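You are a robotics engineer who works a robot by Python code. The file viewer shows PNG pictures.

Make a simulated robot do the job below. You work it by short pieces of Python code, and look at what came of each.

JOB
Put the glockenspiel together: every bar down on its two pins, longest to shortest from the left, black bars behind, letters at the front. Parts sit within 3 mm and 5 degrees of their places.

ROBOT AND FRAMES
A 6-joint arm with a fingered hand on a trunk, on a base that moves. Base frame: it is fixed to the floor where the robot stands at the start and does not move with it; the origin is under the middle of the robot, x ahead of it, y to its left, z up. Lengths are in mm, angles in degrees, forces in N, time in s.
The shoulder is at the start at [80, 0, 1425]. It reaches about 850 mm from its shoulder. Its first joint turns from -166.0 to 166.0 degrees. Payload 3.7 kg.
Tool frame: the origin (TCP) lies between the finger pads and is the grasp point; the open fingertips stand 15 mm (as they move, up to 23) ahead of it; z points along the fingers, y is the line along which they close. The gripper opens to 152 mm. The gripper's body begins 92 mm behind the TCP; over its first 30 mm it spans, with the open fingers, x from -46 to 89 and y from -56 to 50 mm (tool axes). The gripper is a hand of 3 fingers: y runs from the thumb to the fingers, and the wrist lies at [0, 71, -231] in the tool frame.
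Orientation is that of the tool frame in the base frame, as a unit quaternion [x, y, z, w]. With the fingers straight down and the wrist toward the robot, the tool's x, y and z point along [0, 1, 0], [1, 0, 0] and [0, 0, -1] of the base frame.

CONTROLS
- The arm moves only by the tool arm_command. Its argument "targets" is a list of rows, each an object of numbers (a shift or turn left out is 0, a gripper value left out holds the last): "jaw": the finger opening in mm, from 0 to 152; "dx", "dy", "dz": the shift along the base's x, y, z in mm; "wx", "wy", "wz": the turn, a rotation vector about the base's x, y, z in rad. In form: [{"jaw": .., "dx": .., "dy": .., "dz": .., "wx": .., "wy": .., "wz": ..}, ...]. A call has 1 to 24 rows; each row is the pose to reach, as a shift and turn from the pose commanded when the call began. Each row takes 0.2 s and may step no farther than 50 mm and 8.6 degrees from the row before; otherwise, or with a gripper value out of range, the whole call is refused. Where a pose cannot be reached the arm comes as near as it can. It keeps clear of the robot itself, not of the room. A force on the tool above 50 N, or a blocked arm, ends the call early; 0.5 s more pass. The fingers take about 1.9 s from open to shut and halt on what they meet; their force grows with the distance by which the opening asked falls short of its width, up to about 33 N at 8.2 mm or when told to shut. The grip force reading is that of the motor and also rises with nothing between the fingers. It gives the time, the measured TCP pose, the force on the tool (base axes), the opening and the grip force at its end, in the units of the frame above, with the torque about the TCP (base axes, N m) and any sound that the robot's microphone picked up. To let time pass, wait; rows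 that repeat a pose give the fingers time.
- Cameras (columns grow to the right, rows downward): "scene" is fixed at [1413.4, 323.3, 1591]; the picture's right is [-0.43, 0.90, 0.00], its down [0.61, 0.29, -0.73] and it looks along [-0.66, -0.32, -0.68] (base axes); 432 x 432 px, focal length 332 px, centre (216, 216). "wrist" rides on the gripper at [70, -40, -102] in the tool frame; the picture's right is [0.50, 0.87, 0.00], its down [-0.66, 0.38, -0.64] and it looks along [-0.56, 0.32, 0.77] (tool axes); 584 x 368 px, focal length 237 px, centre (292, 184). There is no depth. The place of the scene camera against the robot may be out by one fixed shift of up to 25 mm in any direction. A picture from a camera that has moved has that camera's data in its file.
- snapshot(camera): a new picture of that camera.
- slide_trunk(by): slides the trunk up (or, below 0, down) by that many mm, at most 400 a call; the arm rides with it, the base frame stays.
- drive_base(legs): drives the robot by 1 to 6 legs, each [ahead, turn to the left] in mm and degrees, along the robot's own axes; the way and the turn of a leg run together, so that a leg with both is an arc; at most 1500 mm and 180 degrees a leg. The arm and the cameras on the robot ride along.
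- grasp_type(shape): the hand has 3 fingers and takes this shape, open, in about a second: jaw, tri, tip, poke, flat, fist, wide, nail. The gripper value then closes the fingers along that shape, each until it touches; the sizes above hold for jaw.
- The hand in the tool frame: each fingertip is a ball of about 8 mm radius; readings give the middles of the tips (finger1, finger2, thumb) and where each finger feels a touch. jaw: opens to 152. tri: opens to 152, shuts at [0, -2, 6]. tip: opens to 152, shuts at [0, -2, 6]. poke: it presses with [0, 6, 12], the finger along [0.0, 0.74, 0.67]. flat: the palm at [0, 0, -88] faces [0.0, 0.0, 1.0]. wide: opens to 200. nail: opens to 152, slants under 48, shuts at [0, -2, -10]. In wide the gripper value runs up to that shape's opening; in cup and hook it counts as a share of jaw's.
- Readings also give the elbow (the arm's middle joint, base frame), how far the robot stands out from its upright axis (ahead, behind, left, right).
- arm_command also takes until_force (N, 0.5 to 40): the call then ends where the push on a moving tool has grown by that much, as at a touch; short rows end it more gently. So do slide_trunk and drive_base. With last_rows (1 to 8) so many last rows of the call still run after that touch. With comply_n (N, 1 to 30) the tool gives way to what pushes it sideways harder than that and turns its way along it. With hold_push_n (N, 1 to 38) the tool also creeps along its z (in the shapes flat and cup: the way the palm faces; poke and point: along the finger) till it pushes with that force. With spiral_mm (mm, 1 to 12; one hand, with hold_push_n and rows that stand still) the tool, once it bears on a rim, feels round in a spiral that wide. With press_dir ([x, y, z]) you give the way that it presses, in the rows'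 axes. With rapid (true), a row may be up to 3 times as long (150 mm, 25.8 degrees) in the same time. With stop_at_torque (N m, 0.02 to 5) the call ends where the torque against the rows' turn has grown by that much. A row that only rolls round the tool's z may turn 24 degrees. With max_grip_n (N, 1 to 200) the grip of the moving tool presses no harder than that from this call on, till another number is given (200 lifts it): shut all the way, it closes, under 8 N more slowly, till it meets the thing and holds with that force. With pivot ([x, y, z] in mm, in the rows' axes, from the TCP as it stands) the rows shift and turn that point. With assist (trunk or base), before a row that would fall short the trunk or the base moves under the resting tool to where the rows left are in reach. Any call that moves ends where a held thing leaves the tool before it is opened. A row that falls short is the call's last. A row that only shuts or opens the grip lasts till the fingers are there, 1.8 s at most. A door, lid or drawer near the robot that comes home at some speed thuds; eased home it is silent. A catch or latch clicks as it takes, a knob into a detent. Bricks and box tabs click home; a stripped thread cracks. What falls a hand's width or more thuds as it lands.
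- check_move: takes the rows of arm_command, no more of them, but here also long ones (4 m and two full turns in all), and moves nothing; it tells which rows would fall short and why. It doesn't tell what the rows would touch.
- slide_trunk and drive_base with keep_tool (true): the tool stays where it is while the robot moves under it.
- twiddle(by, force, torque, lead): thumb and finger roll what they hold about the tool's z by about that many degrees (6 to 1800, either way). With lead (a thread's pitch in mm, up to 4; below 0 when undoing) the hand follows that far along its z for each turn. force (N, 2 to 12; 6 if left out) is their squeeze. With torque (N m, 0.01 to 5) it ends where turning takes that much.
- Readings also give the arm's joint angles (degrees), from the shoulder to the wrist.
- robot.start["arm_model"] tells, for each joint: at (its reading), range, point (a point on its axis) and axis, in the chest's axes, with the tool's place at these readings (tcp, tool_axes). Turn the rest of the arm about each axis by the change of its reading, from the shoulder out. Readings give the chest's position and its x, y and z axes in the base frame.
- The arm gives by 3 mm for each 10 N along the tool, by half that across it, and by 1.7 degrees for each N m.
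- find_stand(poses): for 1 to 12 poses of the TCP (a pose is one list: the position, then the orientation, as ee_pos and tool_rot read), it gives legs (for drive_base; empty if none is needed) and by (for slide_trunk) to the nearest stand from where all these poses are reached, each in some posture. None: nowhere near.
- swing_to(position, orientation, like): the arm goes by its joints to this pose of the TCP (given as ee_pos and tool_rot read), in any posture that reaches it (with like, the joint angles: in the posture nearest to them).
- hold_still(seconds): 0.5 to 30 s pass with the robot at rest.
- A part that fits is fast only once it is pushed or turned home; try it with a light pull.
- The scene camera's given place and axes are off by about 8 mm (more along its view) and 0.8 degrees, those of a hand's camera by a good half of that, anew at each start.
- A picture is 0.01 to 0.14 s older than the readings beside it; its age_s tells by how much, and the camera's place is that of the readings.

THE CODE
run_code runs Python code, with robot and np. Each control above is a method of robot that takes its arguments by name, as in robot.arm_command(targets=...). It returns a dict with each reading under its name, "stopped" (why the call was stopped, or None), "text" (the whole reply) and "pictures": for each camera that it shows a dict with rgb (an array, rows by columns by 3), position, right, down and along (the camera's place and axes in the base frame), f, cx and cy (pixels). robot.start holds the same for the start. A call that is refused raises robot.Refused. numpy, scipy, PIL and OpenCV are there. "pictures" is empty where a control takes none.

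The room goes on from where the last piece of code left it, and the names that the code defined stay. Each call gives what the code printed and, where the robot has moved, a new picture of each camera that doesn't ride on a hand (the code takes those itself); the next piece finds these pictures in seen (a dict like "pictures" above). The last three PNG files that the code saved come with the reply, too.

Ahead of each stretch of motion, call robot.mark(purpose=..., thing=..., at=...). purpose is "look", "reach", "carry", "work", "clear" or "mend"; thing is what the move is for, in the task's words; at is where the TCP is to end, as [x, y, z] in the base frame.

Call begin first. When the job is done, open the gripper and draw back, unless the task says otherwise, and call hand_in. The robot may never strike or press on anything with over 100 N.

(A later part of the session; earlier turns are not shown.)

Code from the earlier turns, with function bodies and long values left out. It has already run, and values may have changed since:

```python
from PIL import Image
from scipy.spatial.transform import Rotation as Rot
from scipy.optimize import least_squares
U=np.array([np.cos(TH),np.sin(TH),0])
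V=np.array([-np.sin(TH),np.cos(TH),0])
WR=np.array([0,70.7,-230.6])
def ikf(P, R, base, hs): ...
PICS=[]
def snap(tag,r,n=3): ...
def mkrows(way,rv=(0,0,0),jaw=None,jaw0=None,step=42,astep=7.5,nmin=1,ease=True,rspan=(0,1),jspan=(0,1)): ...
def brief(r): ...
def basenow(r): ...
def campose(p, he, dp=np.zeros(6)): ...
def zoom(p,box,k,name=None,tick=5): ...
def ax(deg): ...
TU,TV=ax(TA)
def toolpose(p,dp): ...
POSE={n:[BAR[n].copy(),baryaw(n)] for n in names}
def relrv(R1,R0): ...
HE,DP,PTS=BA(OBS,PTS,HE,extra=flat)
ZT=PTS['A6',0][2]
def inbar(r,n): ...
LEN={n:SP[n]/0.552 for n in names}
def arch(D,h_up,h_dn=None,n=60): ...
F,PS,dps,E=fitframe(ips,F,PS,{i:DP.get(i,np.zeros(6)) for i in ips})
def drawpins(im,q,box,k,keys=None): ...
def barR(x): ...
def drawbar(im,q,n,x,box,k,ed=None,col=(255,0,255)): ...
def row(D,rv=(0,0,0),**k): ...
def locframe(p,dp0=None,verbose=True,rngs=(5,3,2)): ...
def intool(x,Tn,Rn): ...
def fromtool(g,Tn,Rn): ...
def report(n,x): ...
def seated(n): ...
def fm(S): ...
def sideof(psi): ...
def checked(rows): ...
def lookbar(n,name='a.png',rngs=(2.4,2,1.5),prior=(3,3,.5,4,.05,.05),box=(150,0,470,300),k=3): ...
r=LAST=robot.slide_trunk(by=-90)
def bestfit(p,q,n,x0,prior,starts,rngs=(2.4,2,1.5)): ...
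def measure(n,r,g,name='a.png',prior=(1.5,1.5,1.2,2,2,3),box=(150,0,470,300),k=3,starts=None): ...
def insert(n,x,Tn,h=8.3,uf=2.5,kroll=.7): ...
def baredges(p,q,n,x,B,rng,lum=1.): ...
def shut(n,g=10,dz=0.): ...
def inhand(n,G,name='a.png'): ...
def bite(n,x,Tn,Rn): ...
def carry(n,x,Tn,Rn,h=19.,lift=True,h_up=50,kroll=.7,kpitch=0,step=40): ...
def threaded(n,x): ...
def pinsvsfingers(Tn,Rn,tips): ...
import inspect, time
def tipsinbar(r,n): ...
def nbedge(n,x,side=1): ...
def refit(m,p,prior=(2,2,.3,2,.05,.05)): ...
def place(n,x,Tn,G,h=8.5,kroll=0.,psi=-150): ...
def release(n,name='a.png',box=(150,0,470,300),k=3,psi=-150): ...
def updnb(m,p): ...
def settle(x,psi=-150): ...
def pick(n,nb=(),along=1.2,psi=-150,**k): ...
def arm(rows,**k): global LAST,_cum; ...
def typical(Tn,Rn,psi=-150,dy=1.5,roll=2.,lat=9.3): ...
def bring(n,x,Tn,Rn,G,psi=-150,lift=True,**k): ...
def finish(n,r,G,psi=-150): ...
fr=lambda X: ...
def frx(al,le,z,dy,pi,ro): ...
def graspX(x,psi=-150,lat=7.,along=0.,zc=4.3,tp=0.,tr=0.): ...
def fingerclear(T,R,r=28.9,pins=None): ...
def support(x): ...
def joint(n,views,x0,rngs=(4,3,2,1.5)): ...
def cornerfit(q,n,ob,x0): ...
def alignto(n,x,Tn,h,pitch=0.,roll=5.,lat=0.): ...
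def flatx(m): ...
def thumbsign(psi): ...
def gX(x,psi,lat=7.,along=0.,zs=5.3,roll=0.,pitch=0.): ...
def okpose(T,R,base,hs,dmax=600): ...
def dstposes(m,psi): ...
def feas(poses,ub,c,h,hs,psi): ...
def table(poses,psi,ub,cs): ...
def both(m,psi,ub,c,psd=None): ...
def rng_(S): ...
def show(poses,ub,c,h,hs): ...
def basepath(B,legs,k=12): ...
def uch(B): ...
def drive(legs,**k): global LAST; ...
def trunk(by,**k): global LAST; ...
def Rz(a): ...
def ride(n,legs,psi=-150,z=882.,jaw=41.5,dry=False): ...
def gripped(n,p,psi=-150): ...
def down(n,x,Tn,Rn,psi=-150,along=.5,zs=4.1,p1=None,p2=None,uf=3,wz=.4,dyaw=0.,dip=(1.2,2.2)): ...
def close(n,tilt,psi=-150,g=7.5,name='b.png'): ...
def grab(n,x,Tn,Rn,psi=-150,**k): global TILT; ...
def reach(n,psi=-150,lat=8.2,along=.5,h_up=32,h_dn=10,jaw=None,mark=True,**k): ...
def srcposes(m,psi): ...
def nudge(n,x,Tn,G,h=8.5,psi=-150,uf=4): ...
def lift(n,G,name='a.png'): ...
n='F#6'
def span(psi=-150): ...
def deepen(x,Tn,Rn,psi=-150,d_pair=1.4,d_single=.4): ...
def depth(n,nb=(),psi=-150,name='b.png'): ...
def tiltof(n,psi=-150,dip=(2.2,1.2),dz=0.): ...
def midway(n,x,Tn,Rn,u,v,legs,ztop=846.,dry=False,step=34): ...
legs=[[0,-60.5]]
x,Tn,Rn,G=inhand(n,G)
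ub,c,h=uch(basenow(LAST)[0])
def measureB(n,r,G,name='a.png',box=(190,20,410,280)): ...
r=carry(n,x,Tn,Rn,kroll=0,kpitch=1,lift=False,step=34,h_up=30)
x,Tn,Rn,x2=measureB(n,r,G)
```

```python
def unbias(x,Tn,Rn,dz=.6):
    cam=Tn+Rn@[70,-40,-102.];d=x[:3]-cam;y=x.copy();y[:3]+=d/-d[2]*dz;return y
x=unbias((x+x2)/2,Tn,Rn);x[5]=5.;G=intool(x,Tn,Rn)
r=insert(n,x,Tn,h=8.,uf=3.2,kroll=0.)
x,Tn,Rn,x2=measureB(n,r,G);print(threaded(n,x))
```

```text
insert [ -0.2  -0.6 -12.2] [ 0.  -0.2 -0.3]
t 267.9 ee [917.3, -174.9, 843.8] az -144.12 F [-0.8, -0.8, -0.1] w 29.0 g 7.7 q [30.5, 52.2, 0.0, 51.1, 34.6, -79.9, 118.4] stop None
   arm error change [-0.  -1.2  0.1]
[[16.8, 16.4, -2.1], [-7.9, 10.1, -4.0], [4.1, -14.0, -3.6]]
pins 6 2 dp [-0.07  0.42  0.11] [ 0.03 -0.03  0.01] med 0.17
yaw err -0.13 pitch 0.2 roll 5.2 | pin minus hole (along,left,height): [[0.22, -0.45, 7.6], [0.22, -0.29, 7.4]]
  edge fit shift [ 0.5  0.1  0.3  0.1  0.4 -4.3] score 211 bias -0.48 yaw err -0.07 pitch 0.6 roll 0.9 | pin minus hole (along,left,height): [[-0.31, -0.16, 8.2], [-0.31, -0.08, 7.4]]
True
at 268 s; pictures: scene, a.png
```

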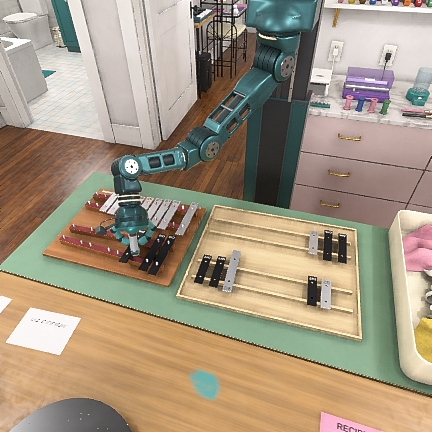

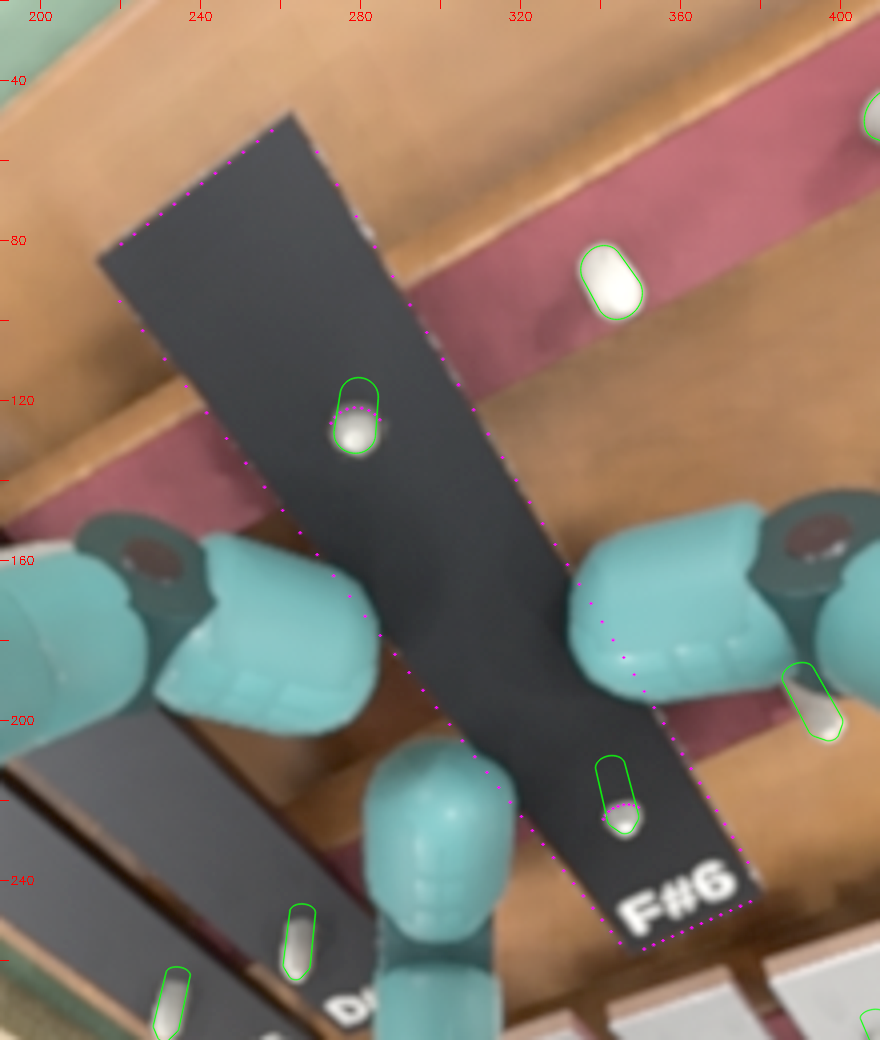

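```python
xs=release(n)
B,hs=basenow(LAST)
def spin(T0,R0,T1,R1,turn,B,hs,zpass=868.,N=30,bulge=0.,t0=.12,t1=.93):
    "carry with a big turn: the wrist goes straight, the tool swings round it"
    W0=T0+R0@WR;W1=T1+R1@WR;Rres=Rz(turn).T@R1@R0.T;rres=Rot.from_matrix(Rres).as_rotvec();out=[]
    sh=np.array([B[0],B[1],0])+80*np.array([np.cos(np.radians(B[2])),np.sin(np.radians(B[2])),0])
    for i in range(1,N+1):
        t=i/N;u=np.clip((t-t0)/(t1-t0),0,1);e=.18
        s=(np.where(u<e,u*u/(2*e),np.where(u>1-e,1-e-(1-u)**2/(2*e),u-e/2)))/(1-e)
        R=Rz(turn*s)@Rot.from_rotvec(rres*s).as_matrix()@R0;W=W0+(W1-W0)*s;rad=(W-sh)*[1,1,0];rad/=np.linalg.norm(rad)
        T=W+rad*bulge*np.sin(np.pi*s)-R@WR;sm=lambda a,b:(lambda u:u*u*(3-2*u))(np.clip((t-a)/(b-a),0,1))
        T[2]=T0[2]+(zpass-T0[2])*sm(-.03,.3)+(T1[2]-zpass)*sm(.82,1);out.append((T,R))
    return out
T0,R0=gX(flatx('D6'),-150,9.5,0,11,1,1);T1,R1=gX(seated('D6'),30,10,0,23.5,1,0)
for hs_ in(1400,1410,1420):
  for bl in(10,25):
    P=spin(T0,R0,T1,R1,177,B,hs_,bulge=bl);o=[ikf(T,R,B,hs_) for T,R in P]
    print(hs_,bl,'d',[round(k[1]) for k in o[::3]],'q5',[None if k[0] is None else round(k[0][5]) for k in o[::3]],'q4',[None if k[0] is None else round(k[0][4]) for k in o[::3]],'min q5',min(k[0][5] for k in o if k[0] is not None).round(1))
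  print('   src',show([gX(flatx('D6'),-150,16,0,3.6,1.2,1.8)],*uch(B),hs_),'dst',show([gX(seated('D6'),30,10,0,z_,1,0) for z_ in(12,24)],*uch(B),hs_))
print([(round(T@U),round(T@V),round(T[2])) for T,R in P[::3]])
```

```text
t 269.6 ee [918.8, -174.2, 843.6] az -144.12 F [0.3, -0.3, -0.4] w 40.9 g 0.0 q [30.6, 52.6, 0.0, 50.4, 34.6, -79.7, 118.2] stop None
   arm error change [ 1.3  1.9 -1. ]
40.908698807827264 [[25.1, 13.8, -9.7], [-25.5, 14.8, -10.0], [0.2, -28.6, -9.4]] None
pins 5 2 dp [-0.75 -0.24  0.9 ] [-0.01 -0.04 -0.05] med 0.12
SEATED? F#6 score 264 yaw err -0.09 pitch -0.3 roll -1.1 | pin minus hole (along,left,height): [[-0.18, -0.41, 0.7], [-0.18, -0.29, 1.2]]
1400 10 d [576, 566, 557, 556, 557, 558, 559, 559, 560, 565] q5 [-52, -57, -66, -83, -102, -119, -129, -129, -119, -112] q4 [27, 25, 30, 38, 38, 30, 11, -13, -30, -33] min q5 -130.6
1400 25 d [576, 566, 560, 564, 569, 571, 570, 566, 562, 565] q5 [-52, -57, -66, -82, -100, -116, -127, -127, -118, -112] q4 [27, 25, 31, 38, 38, 29, 11, -13, -30, -33] min q5 -128.5
   src d584 q5 -49 q6 133.2 elb(566,1135) dst d573 q5 -108 q6 -58.3 elb(542,1132) | d566 q5 -111 q6 -60.1 elb(539,1130)
1410 10 d [582, 572, 563, 561, 563, 564, 564, 565, 565, 570] q5 [-50, -54, -64, -82, -100, -116, -127, -126, -116, -110] q4 [28, 26, 31, 38, 38, 29, 11, -13, -29, -33] min q5 -128.2
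1410 25 d [582, 572, 565, 569, 574, 576, 575, 572, 567, 570] q5 [-50, -54, -64, -80, -98, -114, -124, -125, -116, -110] q4 [28, 26, 31, 38, 37, 28, 10, -12, -29, -33] min q5 -125.9
   src d590 q5 -46 q6 131.1 elb(571,1150) dst d578 q5 -106 q6 -56.8 elb(544,1144) | d572 q5 -109 q6 -58.6 elb(541,1141)
1420 10 d [588, 578, 568, 567, 568, 569, 570, 570, 571, 576] q5 [-47, -52, -62, -80, -98, -114, -124, -124, -114, -107] q4 [29, 27, 32, 38, 37, 28, 10, -12, -29, -32] min q5 -125.6
1420 25 d [588, 578, 571, 574, 580, 582, 581, 577, 573, 576] q5 [-47, -52, -62, -78, -95, -111, -121, -122, -114, -107] q4 [29, 27, 32, 39, 37, 28, 10, -12, -29, -32] min q5 -123.2
   src d596 q5 -43 q6 128.3 elb(579,1167) dst d584 q5 -104 q6 -55.1 elb(548,1158) | d577 q5 -107 q6 -57.1 elb(544,1154)
[(869, -14, 829), (869, -14, 846), (864, -15, 863), (845, -25, 868), (817, -49, 868), (784, -86, 868), (753, -133, 868), (728, -187, 868), (716, -236, 868), (714, -253, 860)]
at 270 s; pictures: scene, a.png
```

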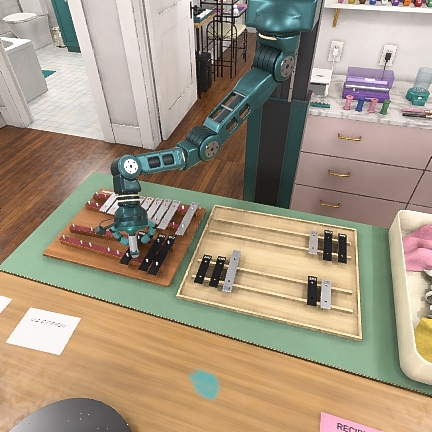

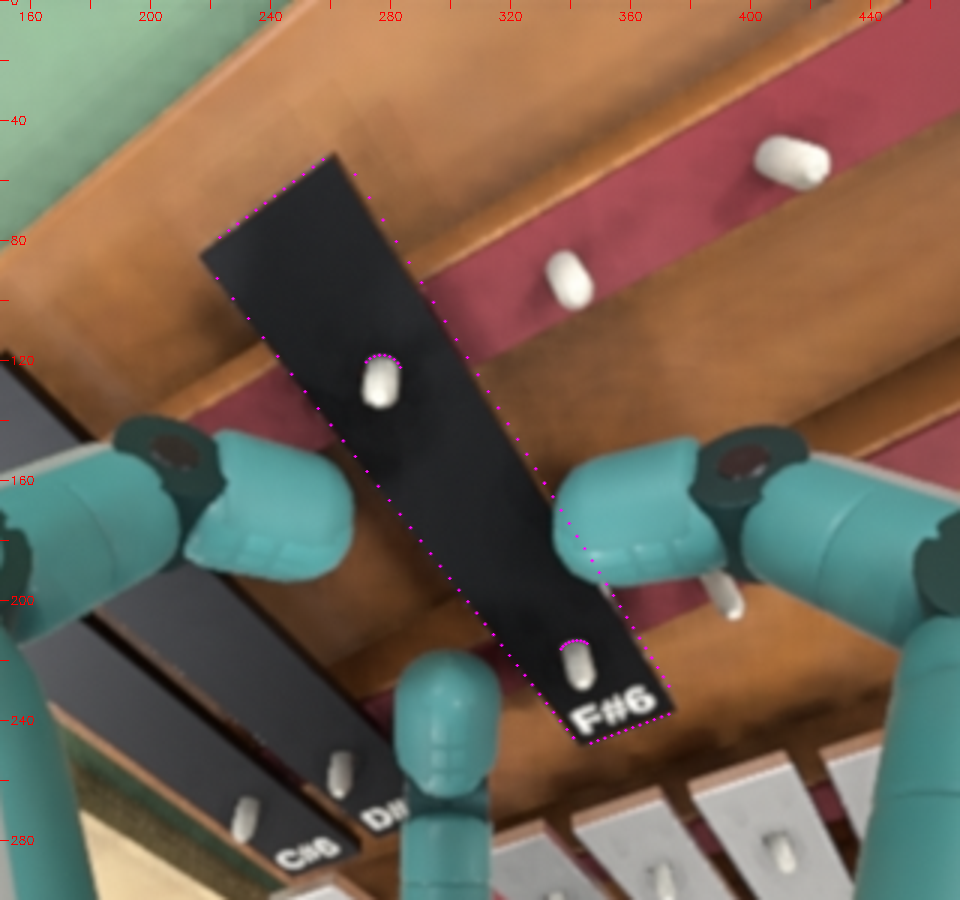

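```python
def terrain(P):
    v=P@V;f=np.clip((-v-165)/25,0,1);return 826+f*f*(3-2*f)*27
def spin(T0,R0,T1,R1,turn,B,hs,pts,N=30,azspan=(.06,.86),phspan=(.35,.97),clr=7,q5min=-111.5,dmax=596,free_end=3,free_start=2):
    W0=T0+R0@WR;W1=T1+R1@WR;rres=Rot.from_matrix(Rz(turn).T@R1@R0.T).as_rotvec()
    sh=np.array([B[0],B[1],0])+80*np.array([np.cos(np.radians(B[2])),np.sin(np.radians(B[2])),0])
    pol=lambda W:(np.hypot(*(W-sh)[:2]),np.arctan2(*(W-sh)[1::-1]));r0,f0=pol(W0);r1,f1=pol(W1)
    def ease(t,a,b,e=.2):
        u=np.clip((t-a)/(b-a),0,1);return np.where(u<e,u*u/(2*e),np.where(u>1-e,1-e-(1-u)**2/(2*e),u-e/2))/(1-e)
    t=np.arange(N+1)/N;s=ease(t,*azspan);sp=ease(t,*phspan,.35)
    Rs=[Rz(turn*k)@Rot.from_rotvec(rres*k).as_matrix()@R0 for k in s];ph=f0+(f1-f0)*sp;rr=r0+(r1-r0)*sp
    def build(y):
        b,ta,z=[np.r_[a0,k,a1] for k,a0,a1 in zip(y.reshape(3,-1),(0,0,T0[2]),(0,0,T1[2]))];out=[]
        for i in range(N+1):
            rad=np.array([np.cos(ph[i]),np.sin(ph[i]),0]);R=Rot.from_rotvec(np.cross(rad,[0,0,1])*np.radians(ta[i])).as_matrix()@Rs[i]
            T=sh+rad*(rr[i]+b[i])-Rs[i]@WR;T[2]=z[i];out.append((T,R))
        return out,b,ta,z
    def f(y):
        P,b,ta,z=build(y);e=[]
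        for i,(T,R) in enumerate(P[1:-1],1):
            q,d,_=ikf(T,R,B,hs);X=T+pts@R.T;c=(terrain(X)+clr-X[:,2]).max() if free_start<=i<=N-free_end else 0
            e+=[3*max(0,d-dmax),0 if q is None else 6*max(0,q5min-q[5]),2*max(0,c)]
        dd=lambda a,k:np.diff(np.r_[a[0],a,a[-1]] if k else a,2)
        return np.r_[e,dd(b,1)*.8,dd(ta,1)*3,dd(z,0)*1.,b*.01,ta*.12,(z-T0[2])*.015]
    y0=np.r_[np.zeros(N-1),np.zeros(N-1),np.linspace(T0[2]+10,max(T1[2],T0[2]+10),N-1)]
    P,b,ta,z=build(least_squares(f,y0,max_nfev=60).x);o=[ikf(T,R,B,hs) for T,R in P]
    print('bulge',b[::2].round().astype(int).tolist());print('lean',ta[::2].round(1).tolist());print('d',[round(k[1]) for k in o[::2]]);print('q5',[round(k[0][5]) for k in o[::2]],'min',round(min(k[0][5] for k in o),1))
    print('u,v,z',[(round(T@U),round(T@V),round(T[2])) for T,R in P[::2]]);print('clear',[round(((lambda X:X[:,2]-terrain(X))(T+pts@R.T)).min()) for T,R in P[::2]])
    print('max step',max(np.linalg.norm(P[i+1][0]-P[i][0]) for i in range(N)).round(1),max(np.degrees(np.linalg.norm(relrv(P[i+1][1],P[i][1]))) for i in range(N)).round(1))
    return P[1:]
def barcloud(n,G):
    L=LEN[n]/2;return np.array([G[0]+G[1]@[a*L,b*12.5,-4.2] for a in(-1,-.5,0,.5,1) for b in(-1,1)])
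T0,R0=gX(flatx('D6'),-150,9.5,0,11,1,1);x0=flatx('D6');x0[2]+=6;Gd=intool(x0,T0,R0)
t0=time.time();P=spin(T0,R0,T1,R1,177,B,1412,barcloud('D6',Gd),N=34);print(time.time()-t0)
```

```text
bulge [0, 1, 3, 6, 9, 14, 19, 26, 34, 42, 48, 50, 46, 36, 24, 12, 4, 0]
lean [0.0, 0.0, -0.3, -0.5, -0.3, 0.2, 1.1, 2.1, 3.2, 4.2, 4.8, 4.7, 3.5, 2.3, 1.3, 0.6, 0.2, 0.0]
d [586, 583, 585, 587, 588, 589, 590, 591, 592, 594, 595, 596, 595, 590, 584, 578, 575, 573]
q5 [-48, -50, -51, -55, -63, -72, -82, -91, -99, -106, -110, -112, -111, -109, -107, -108, -108, -108] min -111.6
u,v,z [(869, -14, 825), (870, -14, 831), (870, -11, 832), (867, -3, 833), (858, 7, 835), (846, 15, 837), (833, 18, 839), (822, 11, 841), (812, -8, 843), (803, -40, 845), (796, -83, 848), (786, -130, 852), (774, -176, 857), (760, -215, 861), (744, -240, 862), (729, -250, 861), (718, -254, 858), (714, -253, 856)]
clear [0, 6, 7, 8, 10, 12, 13, 15, 18, 19, 19, 17, 7, 8, 10, 8, 6, 3]
max step 24.2 8.1
35.976035833358765
at 270 s; pictures: none, as the robot has not moved
```

```python
n='D6';x,Tn,Rn=reach(n,lat=9.,along=0.,h_up=28,name=None)
r=trunk(1412-basenow(LAST)[1],keep_tool=True)
x,Tn,Rn=lookbar(n);print(refit('C#7',PICS[-1])[1].round(1));print(nbedge(n,x,-1),span())
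p=PICS[-1];q=campose(p,HE)
box=(190,0,480,290);z_=drawbar(drawbar(zoom(p,box,3,None,20),q,n,x,box,3),q,'C#7',flatx('C#7'),box,3);a=np.array(z_).astype(float);Image.fromarray((255*(a/255)**.7).astype(np.uint8)).save('a.png')
```

```text
t 272.1 ee [859.3, 120.5, 834.2] az -138.67 F [0.1, -0.6, 0.3] w 41.3 g 0.1 q [-0.3, 33.5, 0.0, 87.1, 22.4, -86.6, 149.4] stop None
   arm error change [-1.5 -1.5  0.9]
[[25.1, 13.8, -9.7], [-25.5, 14.8, -10.0], [0.2, -28.6, -9.4]]
D6 seen minus map [ 0.83  0.32 -0.14  0.05  0.   -0.  ] edges 107 score 358 med 0.38
t 275.5 ee [860.2, 118.9, 833.6] az -138.77 F [0.3, 0.4, 0.3] w 41.3 g 0.1 q [-0.2, 31.2, 0.0, 50.5, 29.2, -51.3, 131.5] stop None
   hs 1409.9 None
D6 seen minus map [ 1.02 -0.75 -0.11  0.17 -0.01 -0.01] edges 107 score 320 med 0.36
 neighbour C#7 [-0.2 -1.7 -0.2 -1.  -0.   0. ] score 116 sd [0.12 0.07 0.47 0.09]
[883.8  76.7 824.1  10.3  -0.    0. ]
(array([24.82289416, 24.89123636, 24.95957856]), 'C#7') 43.164604293666734
at 276 s; pictures: scene, a.png
```

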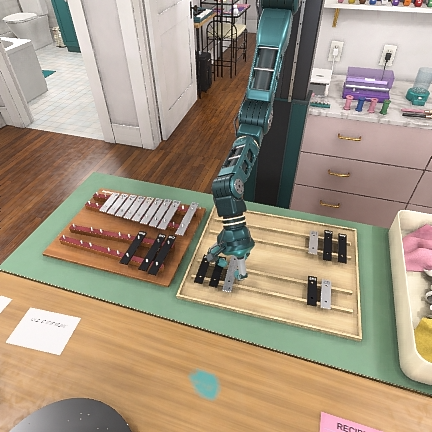

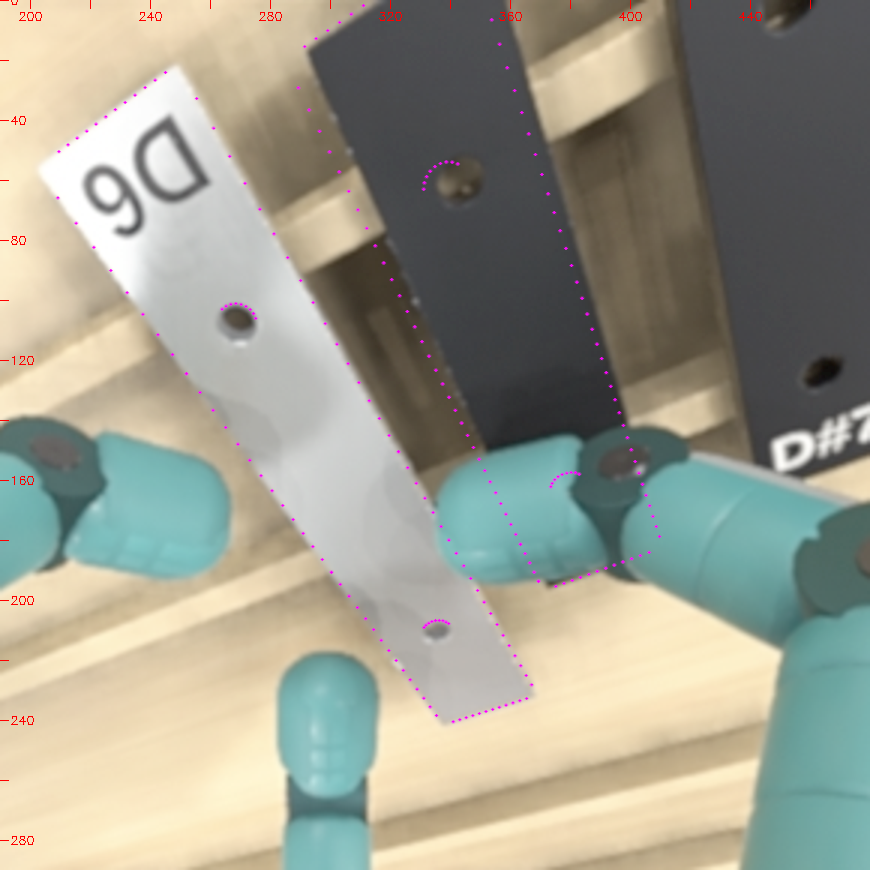

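```python
POSE['C#7']=[np.array([883.8,76.7,ZT]),10.3]
def down(n,x,Tn,Rn,psi=-150,along=.5,zs=3.6,p1=None,p2=None,uf=3,wz=.4,dyaw=0.,z1=6.8):
    x=x.copy();x[2]=ZT+wz*(x[2]-ZT);x[4:]=0;tp=np.array(LAST['fingertips']);rr=np.hypot(tp[:,0],tp[:,1]);s=sideof(psi)
    ip=[1,2] if psi in(-150,30) else [0,1];half=rr[ip].mean()/2;isg=[i for i in range(3) if i not in ip][0]
    edge=nbedge(n,x,s)[0][[0,2]].min();POSE[n]=[np.r_[x[:2],ZT],x[3]];x[3]+=dyaw
    if p1 is None: p1=min((21.+edge-5.2)/2,22.8)
    if p2 is None: p2=min(21.5,edge-12)
    print('edge',edge.round(1),'pair',round(p1,1),round(p2,1),'single',round(p1-half-rr[isg],1),round(p2-half-rr[isg],1),'other edge',nbedge(n,x,-s)[0][1].round(1))
    T1,R=gX(x,psi,p1-half,along,z1);T2,_=gX(x,psi,p2-half,along,zs)
    rv=relrv(R,Rn);D1=T1-Tn;D2=T2-Tn
    fs=np.linspace(0,1,max(2,int(np.ceil(abs(D1[2])/4.5)))+1)[1:]
    rows=[row(D1*[min(1,f_*2),min(1,f_*2),f_],rv*min(1,f_*2)) for f_ in fs]
    rows+=[row(D1+(D2-D1)*[f_,f_,g_],rv) for f_,g_ in (((.25,.25),(.65,.5),(1,.85),(1,1)) if abs(p2-p1)>3.5 else ((.5,.55),(1,1)))]
    r=arm(checked(rows),until_force=uf);print('descend',D2.round(1),np.degrees(rv).round(1));inbar(r,n);return r
sp_=span();r=down(n,x,Tn,Rn,along=0.,p1=sp_-20.8,p2=sp_-13.2,zs=3.6,uf=3.5)
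def depth(n,nb=(),psi=-150,name='b.png',shift=0.):
    p=snap('down'+n,LAST,4);q=campose(p,HE);Tn,Rn=toolpose(p,np.zeros(6));out={}
    for m in (n,)+tuple(nb):
        x0=flatx(m)
        if m==n: x0[:3]+=ax(x0[3])[1]*shift
        sc,x,ed,sd=bestfit(p,q,m,x0,(3,3,2,3,.05,.05),[(0,db,0,dy) for db in(0,-2,2,-4,4) for dy in(0,-2,2)] if m==n else [(0,0,0,0),(0,0,-1,0)],(2,1.6,1.3))
        print(' ',m,'moved',(x-flatx(m)).round(1),'score',round(sc),'z sd',sd[2].round(2),'bias',sd[6].round(2),'ball height',round(Tn[2]+9.9-x[2],1));out[m]=x
    x=out[n];print('  tips',[(barR(x).T@(Tn+Rn@t-x[:3])).round(1).tolist() for t in LAST['fingertips']]);POSE[n]=[np.r_[x[:2],ZT],x[3]];box=(170,0,410,280)
    if name: Image.fromarray(drawbar(zoom(p,box,4,None,20),q,n,x,box,4)).save(name)
    return x,Tn,Rn
x,Tn,Rn=depth(n,shift=6)
```

```text
edge 60.0 pair 22.4 30.0 single -20.8 -13.2 other edge 26.3
t 277.3 ee [860.4, 128.6, 817.8] az -138.77 F [0.0, -0.9, 0.4] w 41.5 g 0.0 q [-1.2, 33.1, 0.0, 43.5, 30.8, -46.3, 129.2] stop None
   arm error change [-0.2  1.2  0.3]
descend [  0.4   8.5 -16.1] [-0.1  0.   0.2]
tips [[0.6, -12.2, 3.2], [-25.4, 31.2, 3.5], [25.0, 30.5, 3.0]] touch [[0.6, -5.4, -2.0], None, None]
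  D6 moved [-0.5  4.7 -0.3 -1.   0.  -0. ] score 342 z sd 0.16 bias 0.36 ball height 4.1
  tips [[0.3, -16.7, 3.9], [-26.5, 26.2, 4.2], [24.0, 26.4, 3.7]]
at 277 s; pictures: scene, b.png
```

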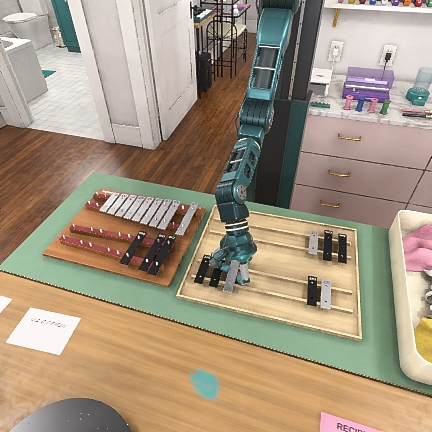

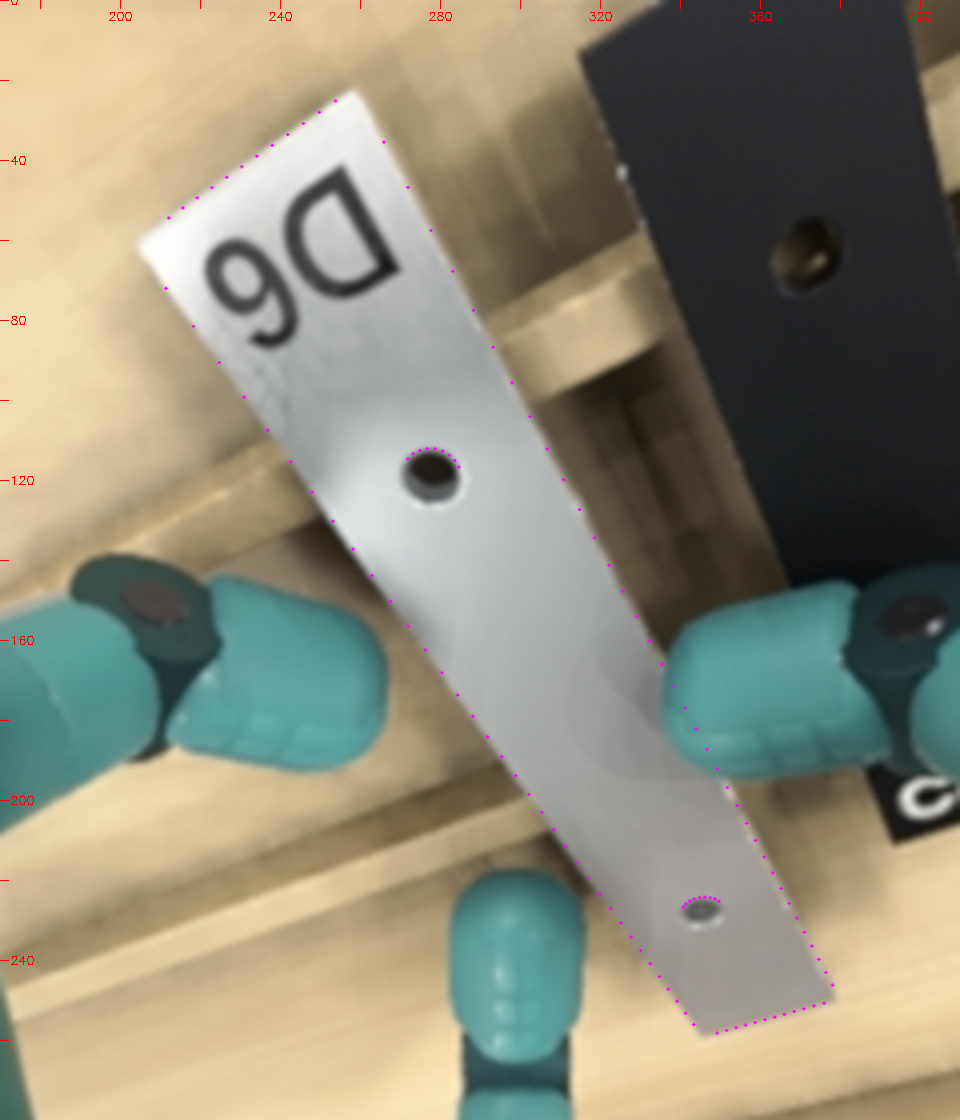

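```python
Da,ra=tiltof(n,dip=(0,1.8));Db,rb=tiltof(n,dip=(1.8,1.6),dz=.1)
rows=[row(Da,ra)]+[row(Da+(Db-Da)*f_,ra+(rb-ra)*f_,jaw=0.) for f_ in(.05,.3,.75,1,1,1)]
r=arm(checked(rows),max_grip_n=7.5);inbar(r,n);print(r['fingertips'],r.get('touch'))
p=snap('grip'+n,r);x,Tn,Rn=gripped(n,p);bite(n,x,Tn,Rn);G=intool(x,Tn,Rn);box=(170,0,410,280)
Image.fromarray(drawbar(zoom(p,box,4,None,20),campose(p,HE),n,x,box,4)).save('a.png')
```

```text
t 279.2 ee [858.6, 129.8, 818.8] az -138.79 F [0.8, 0.0, 2.1] w 22.2 g 2.1 q [-2.3, 34.8, 0.0, 40.7, 27.6, -46.0, 131.4] stop None
   arm error change [-1.6  1.6  2. ]
tips [[-1.6, -16.7, 4.3], [-16.6, 22.0, 4.4], [11.0, 21.2, 3.0]] touch [[-0.8, -11.4, -0.1], None, [8.7, 14.2, -3.6]]
[[26.1, 15.2, -8.8], [-14.8, 8.3, -9.8], [0.0, -15.0, -9.1]] [[21.9, 11.7, -4.6], None, [4.7, -9.7, -2.2]]
gripped: moved by [-0.6  0.3  1.8  1.6 -0.3 -0.6] score 189 in tool [10.6  5.9 -7.6]
touch in bar axes [[0.3, -12.7, -2.7], None, [10.5, 12.7, -6.0]]
at 279 s; pictures: scene, a.png
```

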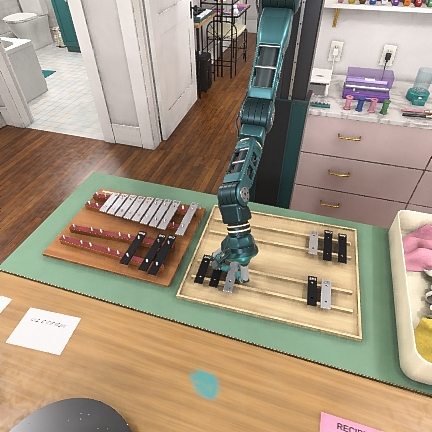

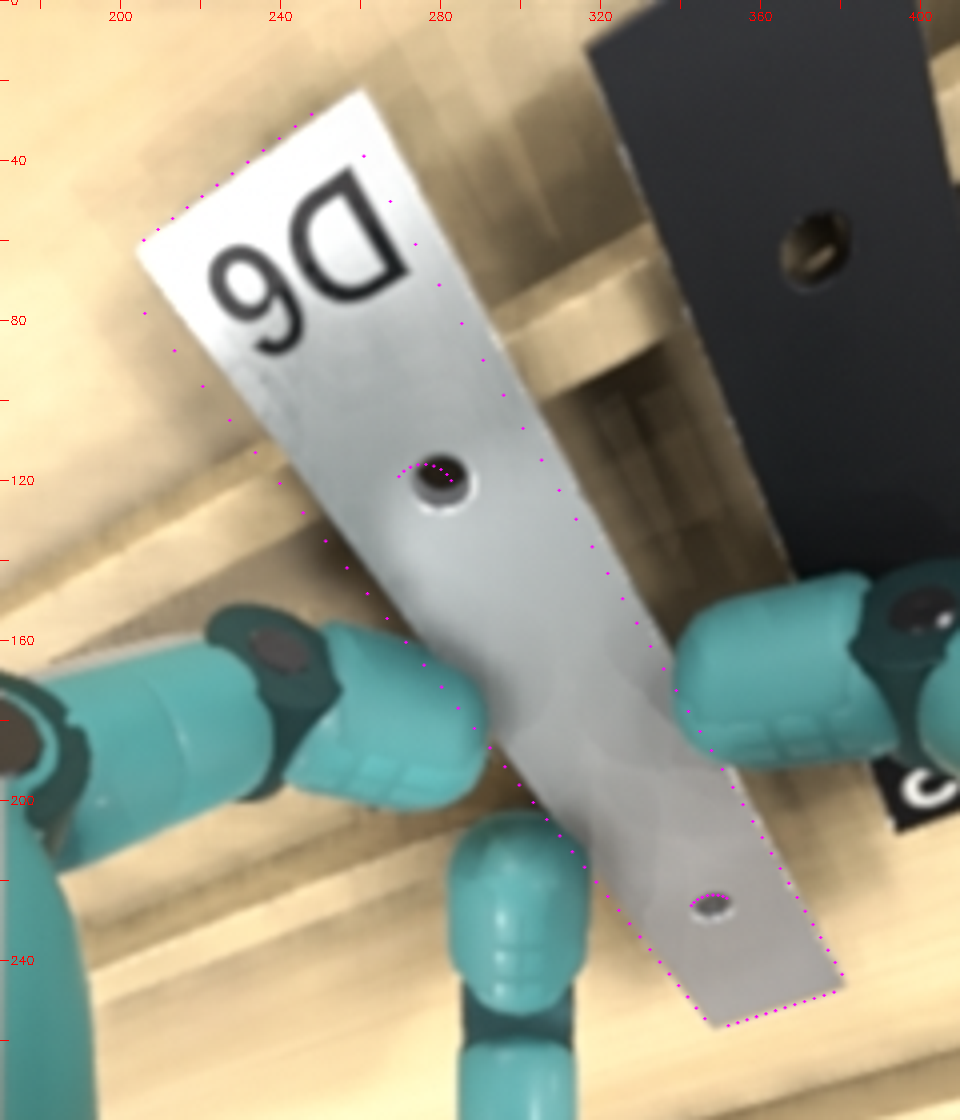

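```python
LAST=robot.hold_still(seconds=.5);r=LAST;brief(r);inbar(r,n);print(r['fingertips'],r.get('touch'))
p=snap('grip'+n,r);q=campose(p,HE);Tn,Rn=toolpose(p,np.zeros(6))
sc,x,ed,sd=bestfit(p,q,n,flatx(n),(2,2,1,3,.5,2),[(0,db,0,dy) for db in(0,-1.5,1.5) for dy in(0,-2,2)],(2,1.6,1.3));print((x-flatx(n)).round(1),sc,intool(x,Tn,Rn)[0].round(1));bite(n,x,Tn,Rn)
Image.fromarray(drawbar(zoom(p,box,4,None,20),q,n,x,box,4)).save('a.png')
```

```text
t 279.7 ee [858.4, 129.5, 818.8] az -138.79 F [0.2, -0.5, 1.4] w 23.8 g 6.1 q [-2.3, 34.7, 0.0, 40.7, 27.6, -46.0, 131.5] stop None
tips [[-1.4, -16.4, 5.1], [-15.6, 19.8, 5.5], [11.0, 20.3, 5.3]] touch [[-0.4, -12.6, -1.1], [-12.9, 13.3, -2.3], [7.6, 13.8, -3.3]]
[[25.9, 14.6, -9.6], [-12.5, 8.3, -10.9], [0.7, -14.8, -11.4]] [[23.0, 11.6, -3.6], [-5.6, 9.0, -2.9], [4.4, -8.9, -2.5]]
[-0.2 -1.3  0.9  0.3 -0.1 -0.3] 335.50701272712297 [11.9  6.4 -6.7]
touch in bar axes [[1.0, -12.3, -2.8], [-11.3, 13.6, -3.9], [9.2, 14.1, -4.8]]
at 280 s; pictures: scene, a.png
```

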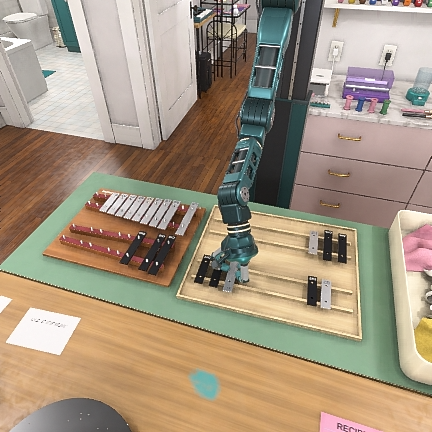

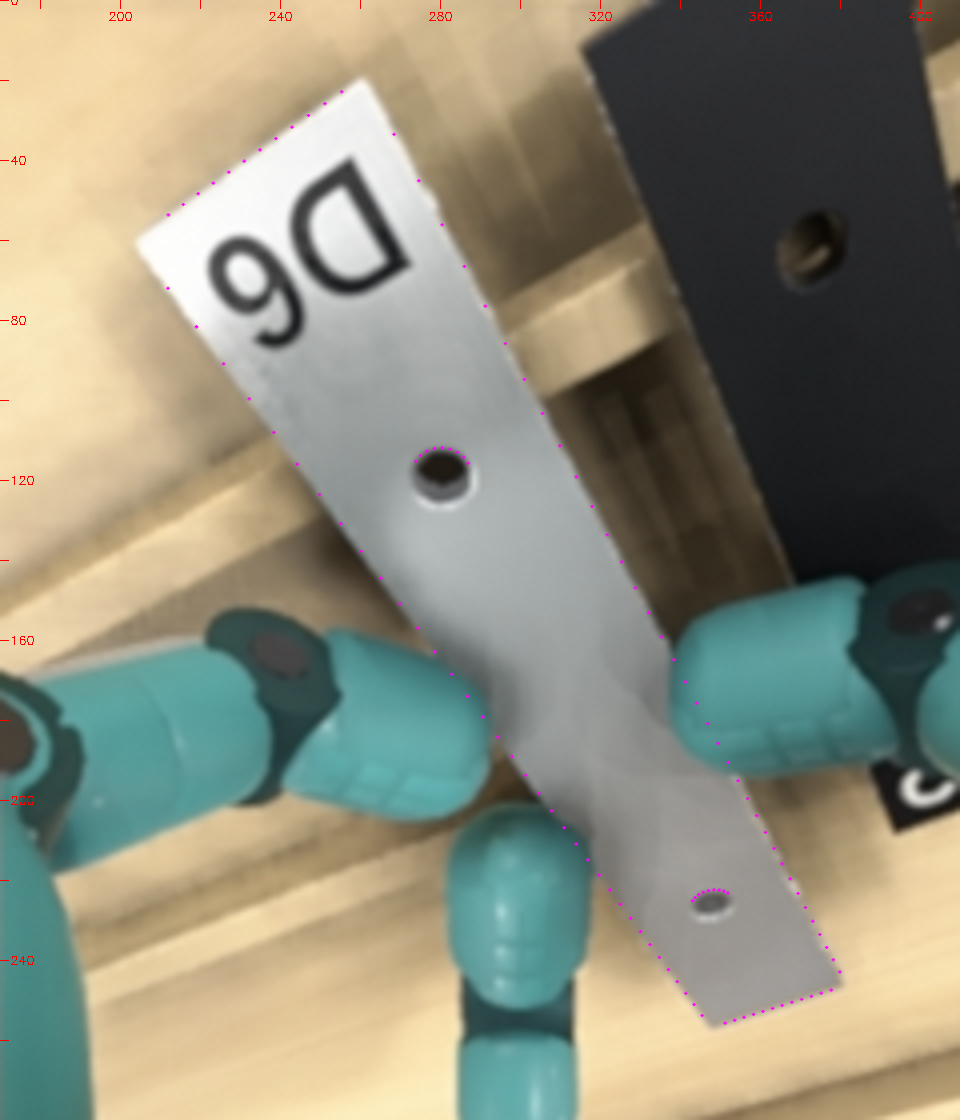

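```python
G=intool(x,Tn,Rn);x,Tn,Rn,G=lift(n,G);print(LAST.get('touch'))
```

```text
t 280.6 ee [857.2, 129.0, 824.1] az -138.79 F [-0.8, 0.5, -0.3] w 21.8 g 4.8 q [-2.3, 33.8, 0.0, 44.0, 26.7, -48.1, 132.8] stop None
   arm error change [-1.2 -0.5 -1.7]
[[26.0, 15.0, -8.9], [-11.9, 7.6, -10.9], [0.1, -13.6, -10.4]]
[861.5 115.7 830.7  11.3  -0.5   4.6] [12.6  6.5 -6.2] 327 {'s+': 0.09, 'e+': 0.21, 'h+': 0.18, 's-': 0.08, 'e-': 0.08, 'h-': 0.35}
touch in bar axes [[-1.1, -12.0, -2.1], [-9.8, 12.2, -2.7], [9.1, 13.0, -3.9]]
[[22.2, 13.2, -2.7], [-3.1, 8.7, -4.5], [5.6, -8.1, -4.1]]
at 281 s; pictures: scene, a.png
```

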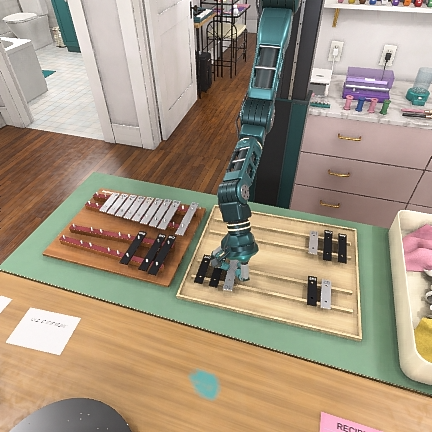

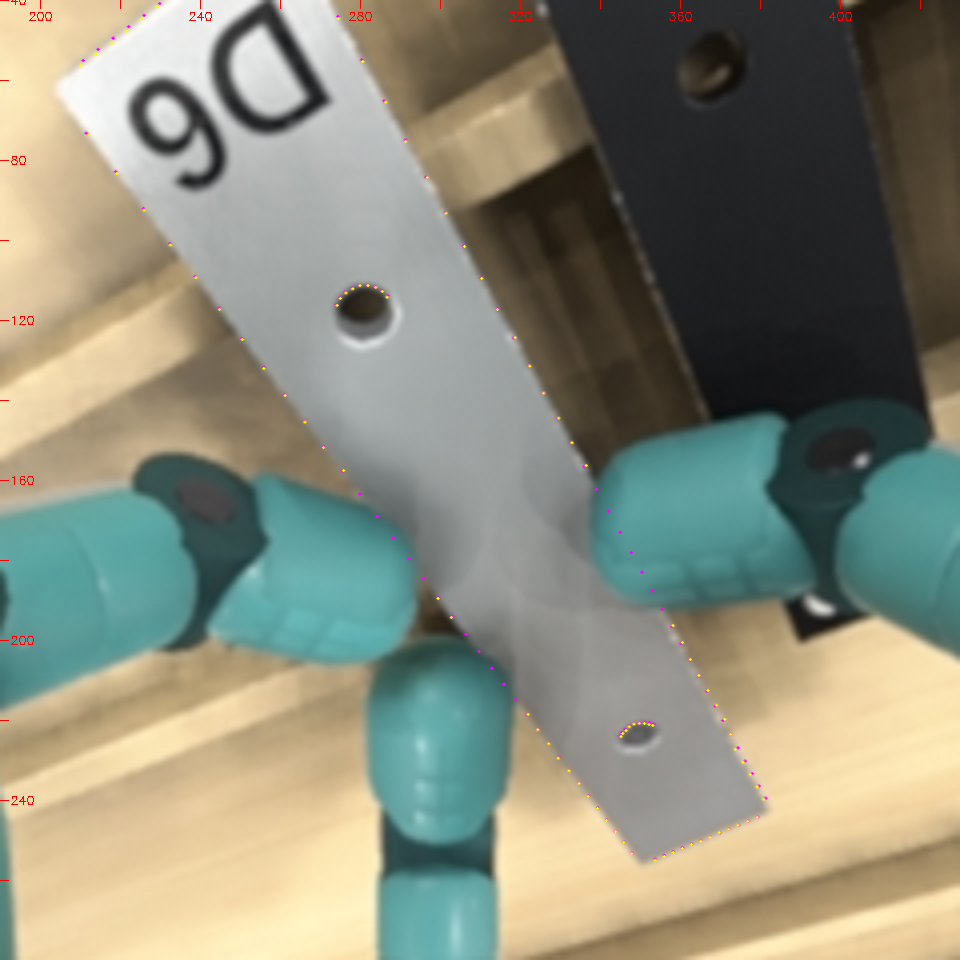

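```python
from scipy.spatial.transform import Slerp
Gf=(G[0],G[1]@Rz(180));xf=fromtool(Gf,Tn,Rn);print(xf.round(1))
xd=np.r_[seated(n)[:3]+[0,0,19.5],F[2],0,xf[5]];R1=barR(xd)@Gf[1].T;T1=xd[:3]-R1@Gf[0]
B,hs=basenow(LAST);turn=(F[2]-xf[3])%360;print(turn,B,hs,show([(T1,R1),(T1-[0,0,11],R1)],*uch(B),hs))
SPIN=[(Tn,Rn)]+spin(Tn,Rn,T1,R1,turn,B,hs,barcloud(n,G),N=34,clr=10,free_start=3,azspan=(.08,.87))
def along_path(P,ks):
    S=Slerp(np.arange(len(P)),Rot.from_matrix([R for T,R in P]));X=np.array([T for T,R in P])
    return [(np.array([np.interp(k,np.arange(len(P)),X[:,i]) for i in range(3)]),S(k).as_matrix()) for k in ks]
def torows(P,T0,R0): return [row(T-T0,relrv(R,R0)) for T,R in P]
ks=np.r_[np.arange(1,18),17.8,18.45,18.85,19]
rows=torows(along_path(SPIN,ks),Tn,Rn);print(robot.check_move(targets=rows)['text'])
```

```text
[ 861.5  115.7  830.7 -168.7    0.5   -4.6]
176.73410337195085 (267.3, 24.5, np.float64(4.9049644270711354)) 1409.9 d567 q5 -108 q6 -59.6 elb(535,1137) | d574 q5 -106 q6 -58.0 elb(537,1140)
bulge [0, 2, 5, 10, 15, 22, 29, 36, 42, 47, 50, 51, 46, 37, 26, 14, 5, 0]
lean [0.0, -0.1, -0.2, -0.1, 0.3, 0.8, 1.4, 2.2, 3.0, 3.6, 3.9, 3.6, 2.5, 1.5, 0.6, 0.2, -0.0, 0.0]
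d [585, 582, 581, 582, 585, 588, 591, 594, 595, 596, 596, 596, 595, 589, 582, 575, 569, 568]
q5 [-48, -50, -52, -55, -61, -69, -78, -87, -96, -103, -109, -112, -111, -109, -107, -108, -108, -108] min -111.5
u,v,z [(868, -7, 824), (869, -7, 832), (872, -6, 838), (872, 0, 841), (868, 10, 844), (860, 19, 845), (850, 23, 846), (839, 17, 846), (828, -2, 847), (817, -35, 849), (806, -79, 851), (794, -127, 854), (780, -174, 858), (765, -216, 862), (748, -243, 863), (732, -255, 863), (720, -258, 860), (715, -257, 856)]
clear [-1, 7, 13, 16, 18, 19, 20, 22, 24, 24, 25, 26, 10, 10, 11, 11, 8, 4]
max step 24.9 8.2
every row is in reach
fingertips at the last pose, as now bent (base frame): [[836.0, 87.0, 862.0], [812.0, 57.0, 861.0], [799.0, 77.0, 860.0]]
at 281 s; pictures: scene
```

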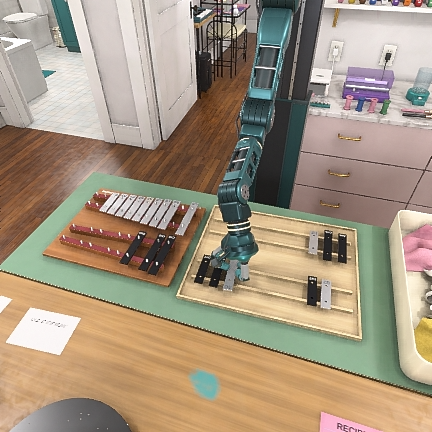

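```python
r=arm(rows);print(r['fingertips'],r.get('touch'))
x,Tn2,Rn2,G2=inhand(n,G)
```

```text
t 285.3 ee [812.2, 71.7, 850.6] az -26.81 F [0.5, -0.1, -0.8] w 21.9 g 5.4 q [3.8, 42.5, 0.0, 33.8, 17.6, -105.9, 27.4] stop None
   arm error change [ 2.5 -0.3  0.7]
[[26.0, 15.0, -8.9], [-12.5, 7.5, -12.0], [0.1, -13.6, -10.4]] [[21.6, 13.2, -1.1], [-4.3, 8.4, -3.7], [5.7, -8.4, -4.1]]
[822.5  79.1 856.2 123.1   3.2   2.6] [12.   6.7 -5.5] 347 {'s+': 0.32, 'e+': 0.34, 'h+': 0.24, 's-': 0.32, 'e-': 0.27, 'h-': 0.54}
touch in bar axes [[-0.8, -12.1, -2.8], [-9.6, 12.9, -3.4], [9.9, 12.7, -3.2]]
at 285 s; pictures: scene, a.png
```

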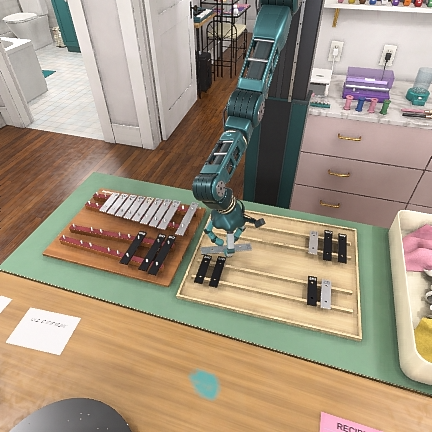

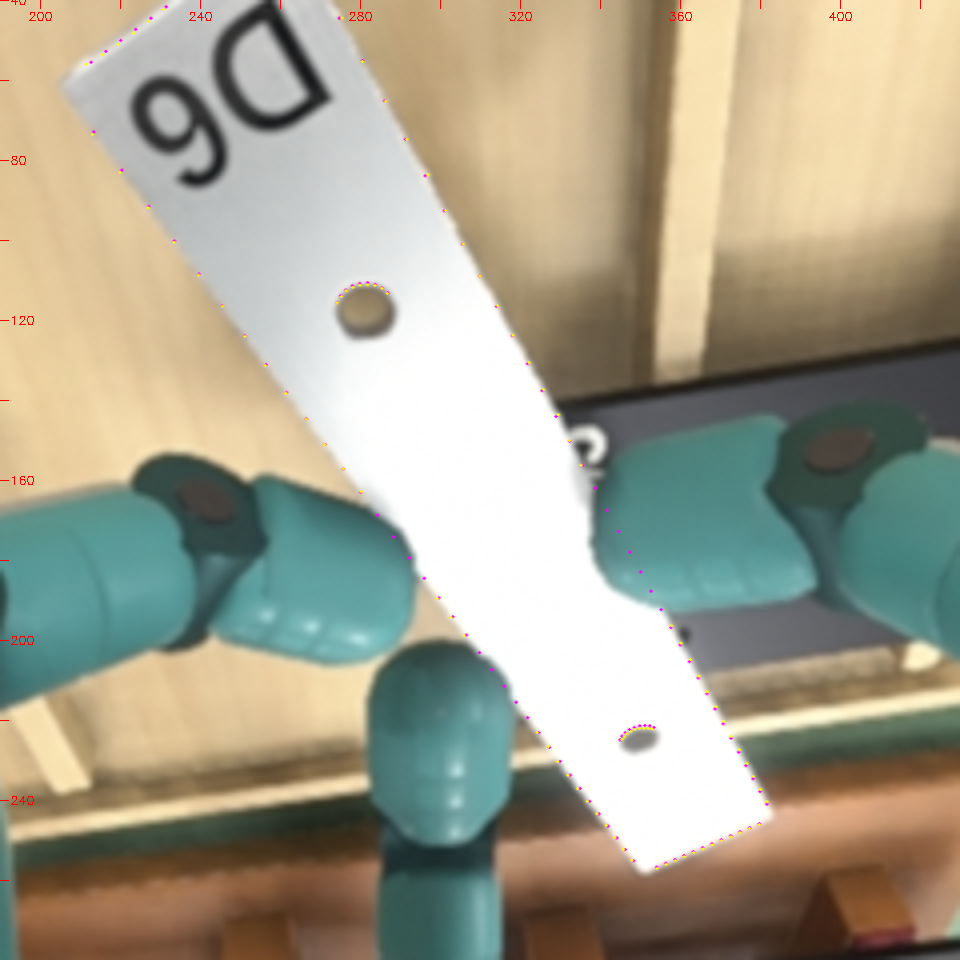

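```python
ks=np.r_[19.25,19.75,20.5,np.arange(21.4,33.5,1.0),34]
rows=torows(along_path(SPIN,ks),*SPIN[19]);r=arm(checked(rows));print(r['fingertips'],r.get('touch'))
Gf=(G2[0],G2[1]@Rz(180))
x,Tn,Rn,G=measure(n,r,Gf);bite(n,x,Tn,Rn)
```

```text
t 289.1 ee [749.6, -142.4, 856.1] az 37.88 F [-0.5, -0.7, -0.1] w 22.2 g 5.0 q [22.1, 32.2, 0.0, 54.5, -31.2, -107.7, -59.3] stop None
   arm error change [ 1.5 -0.2 -0.2]
[[26.0, 15.0, -8.9], [-12.5, 7.5, -12.0], [-0.4, -14.3, -12.8]] [[22.2, 13.2, -0.9], [-3.7, 8.0, -4.7], [5.1, -8.3, -3.5]]
pins 4 0 dp [-0.43 -0.82  0.05] [-0.02 -0.   -0.23] med 0.21
in tool [12.5   6.9  -6.67] shift [-0.2  0.5  1.2  0.3 -0.4  0.8] edges 98 score 314 sd [0.09 0.08 0.32 0.05 0.17 0.93 0.07 0.47]
yaw err -0.15 pitch -1.8 roll -4.8 | pin minus hole (along,left,height): [[-2.76, 1.95, 19.5], [-2.72, 2.17, 22.1]]
touch in bar axes [[0.7, 12.1, -4.4], [9.0, -13.2, -3.5], [-9.5, -13.5, -4.8]]
at 289 s; pictures: scene, a.png
```

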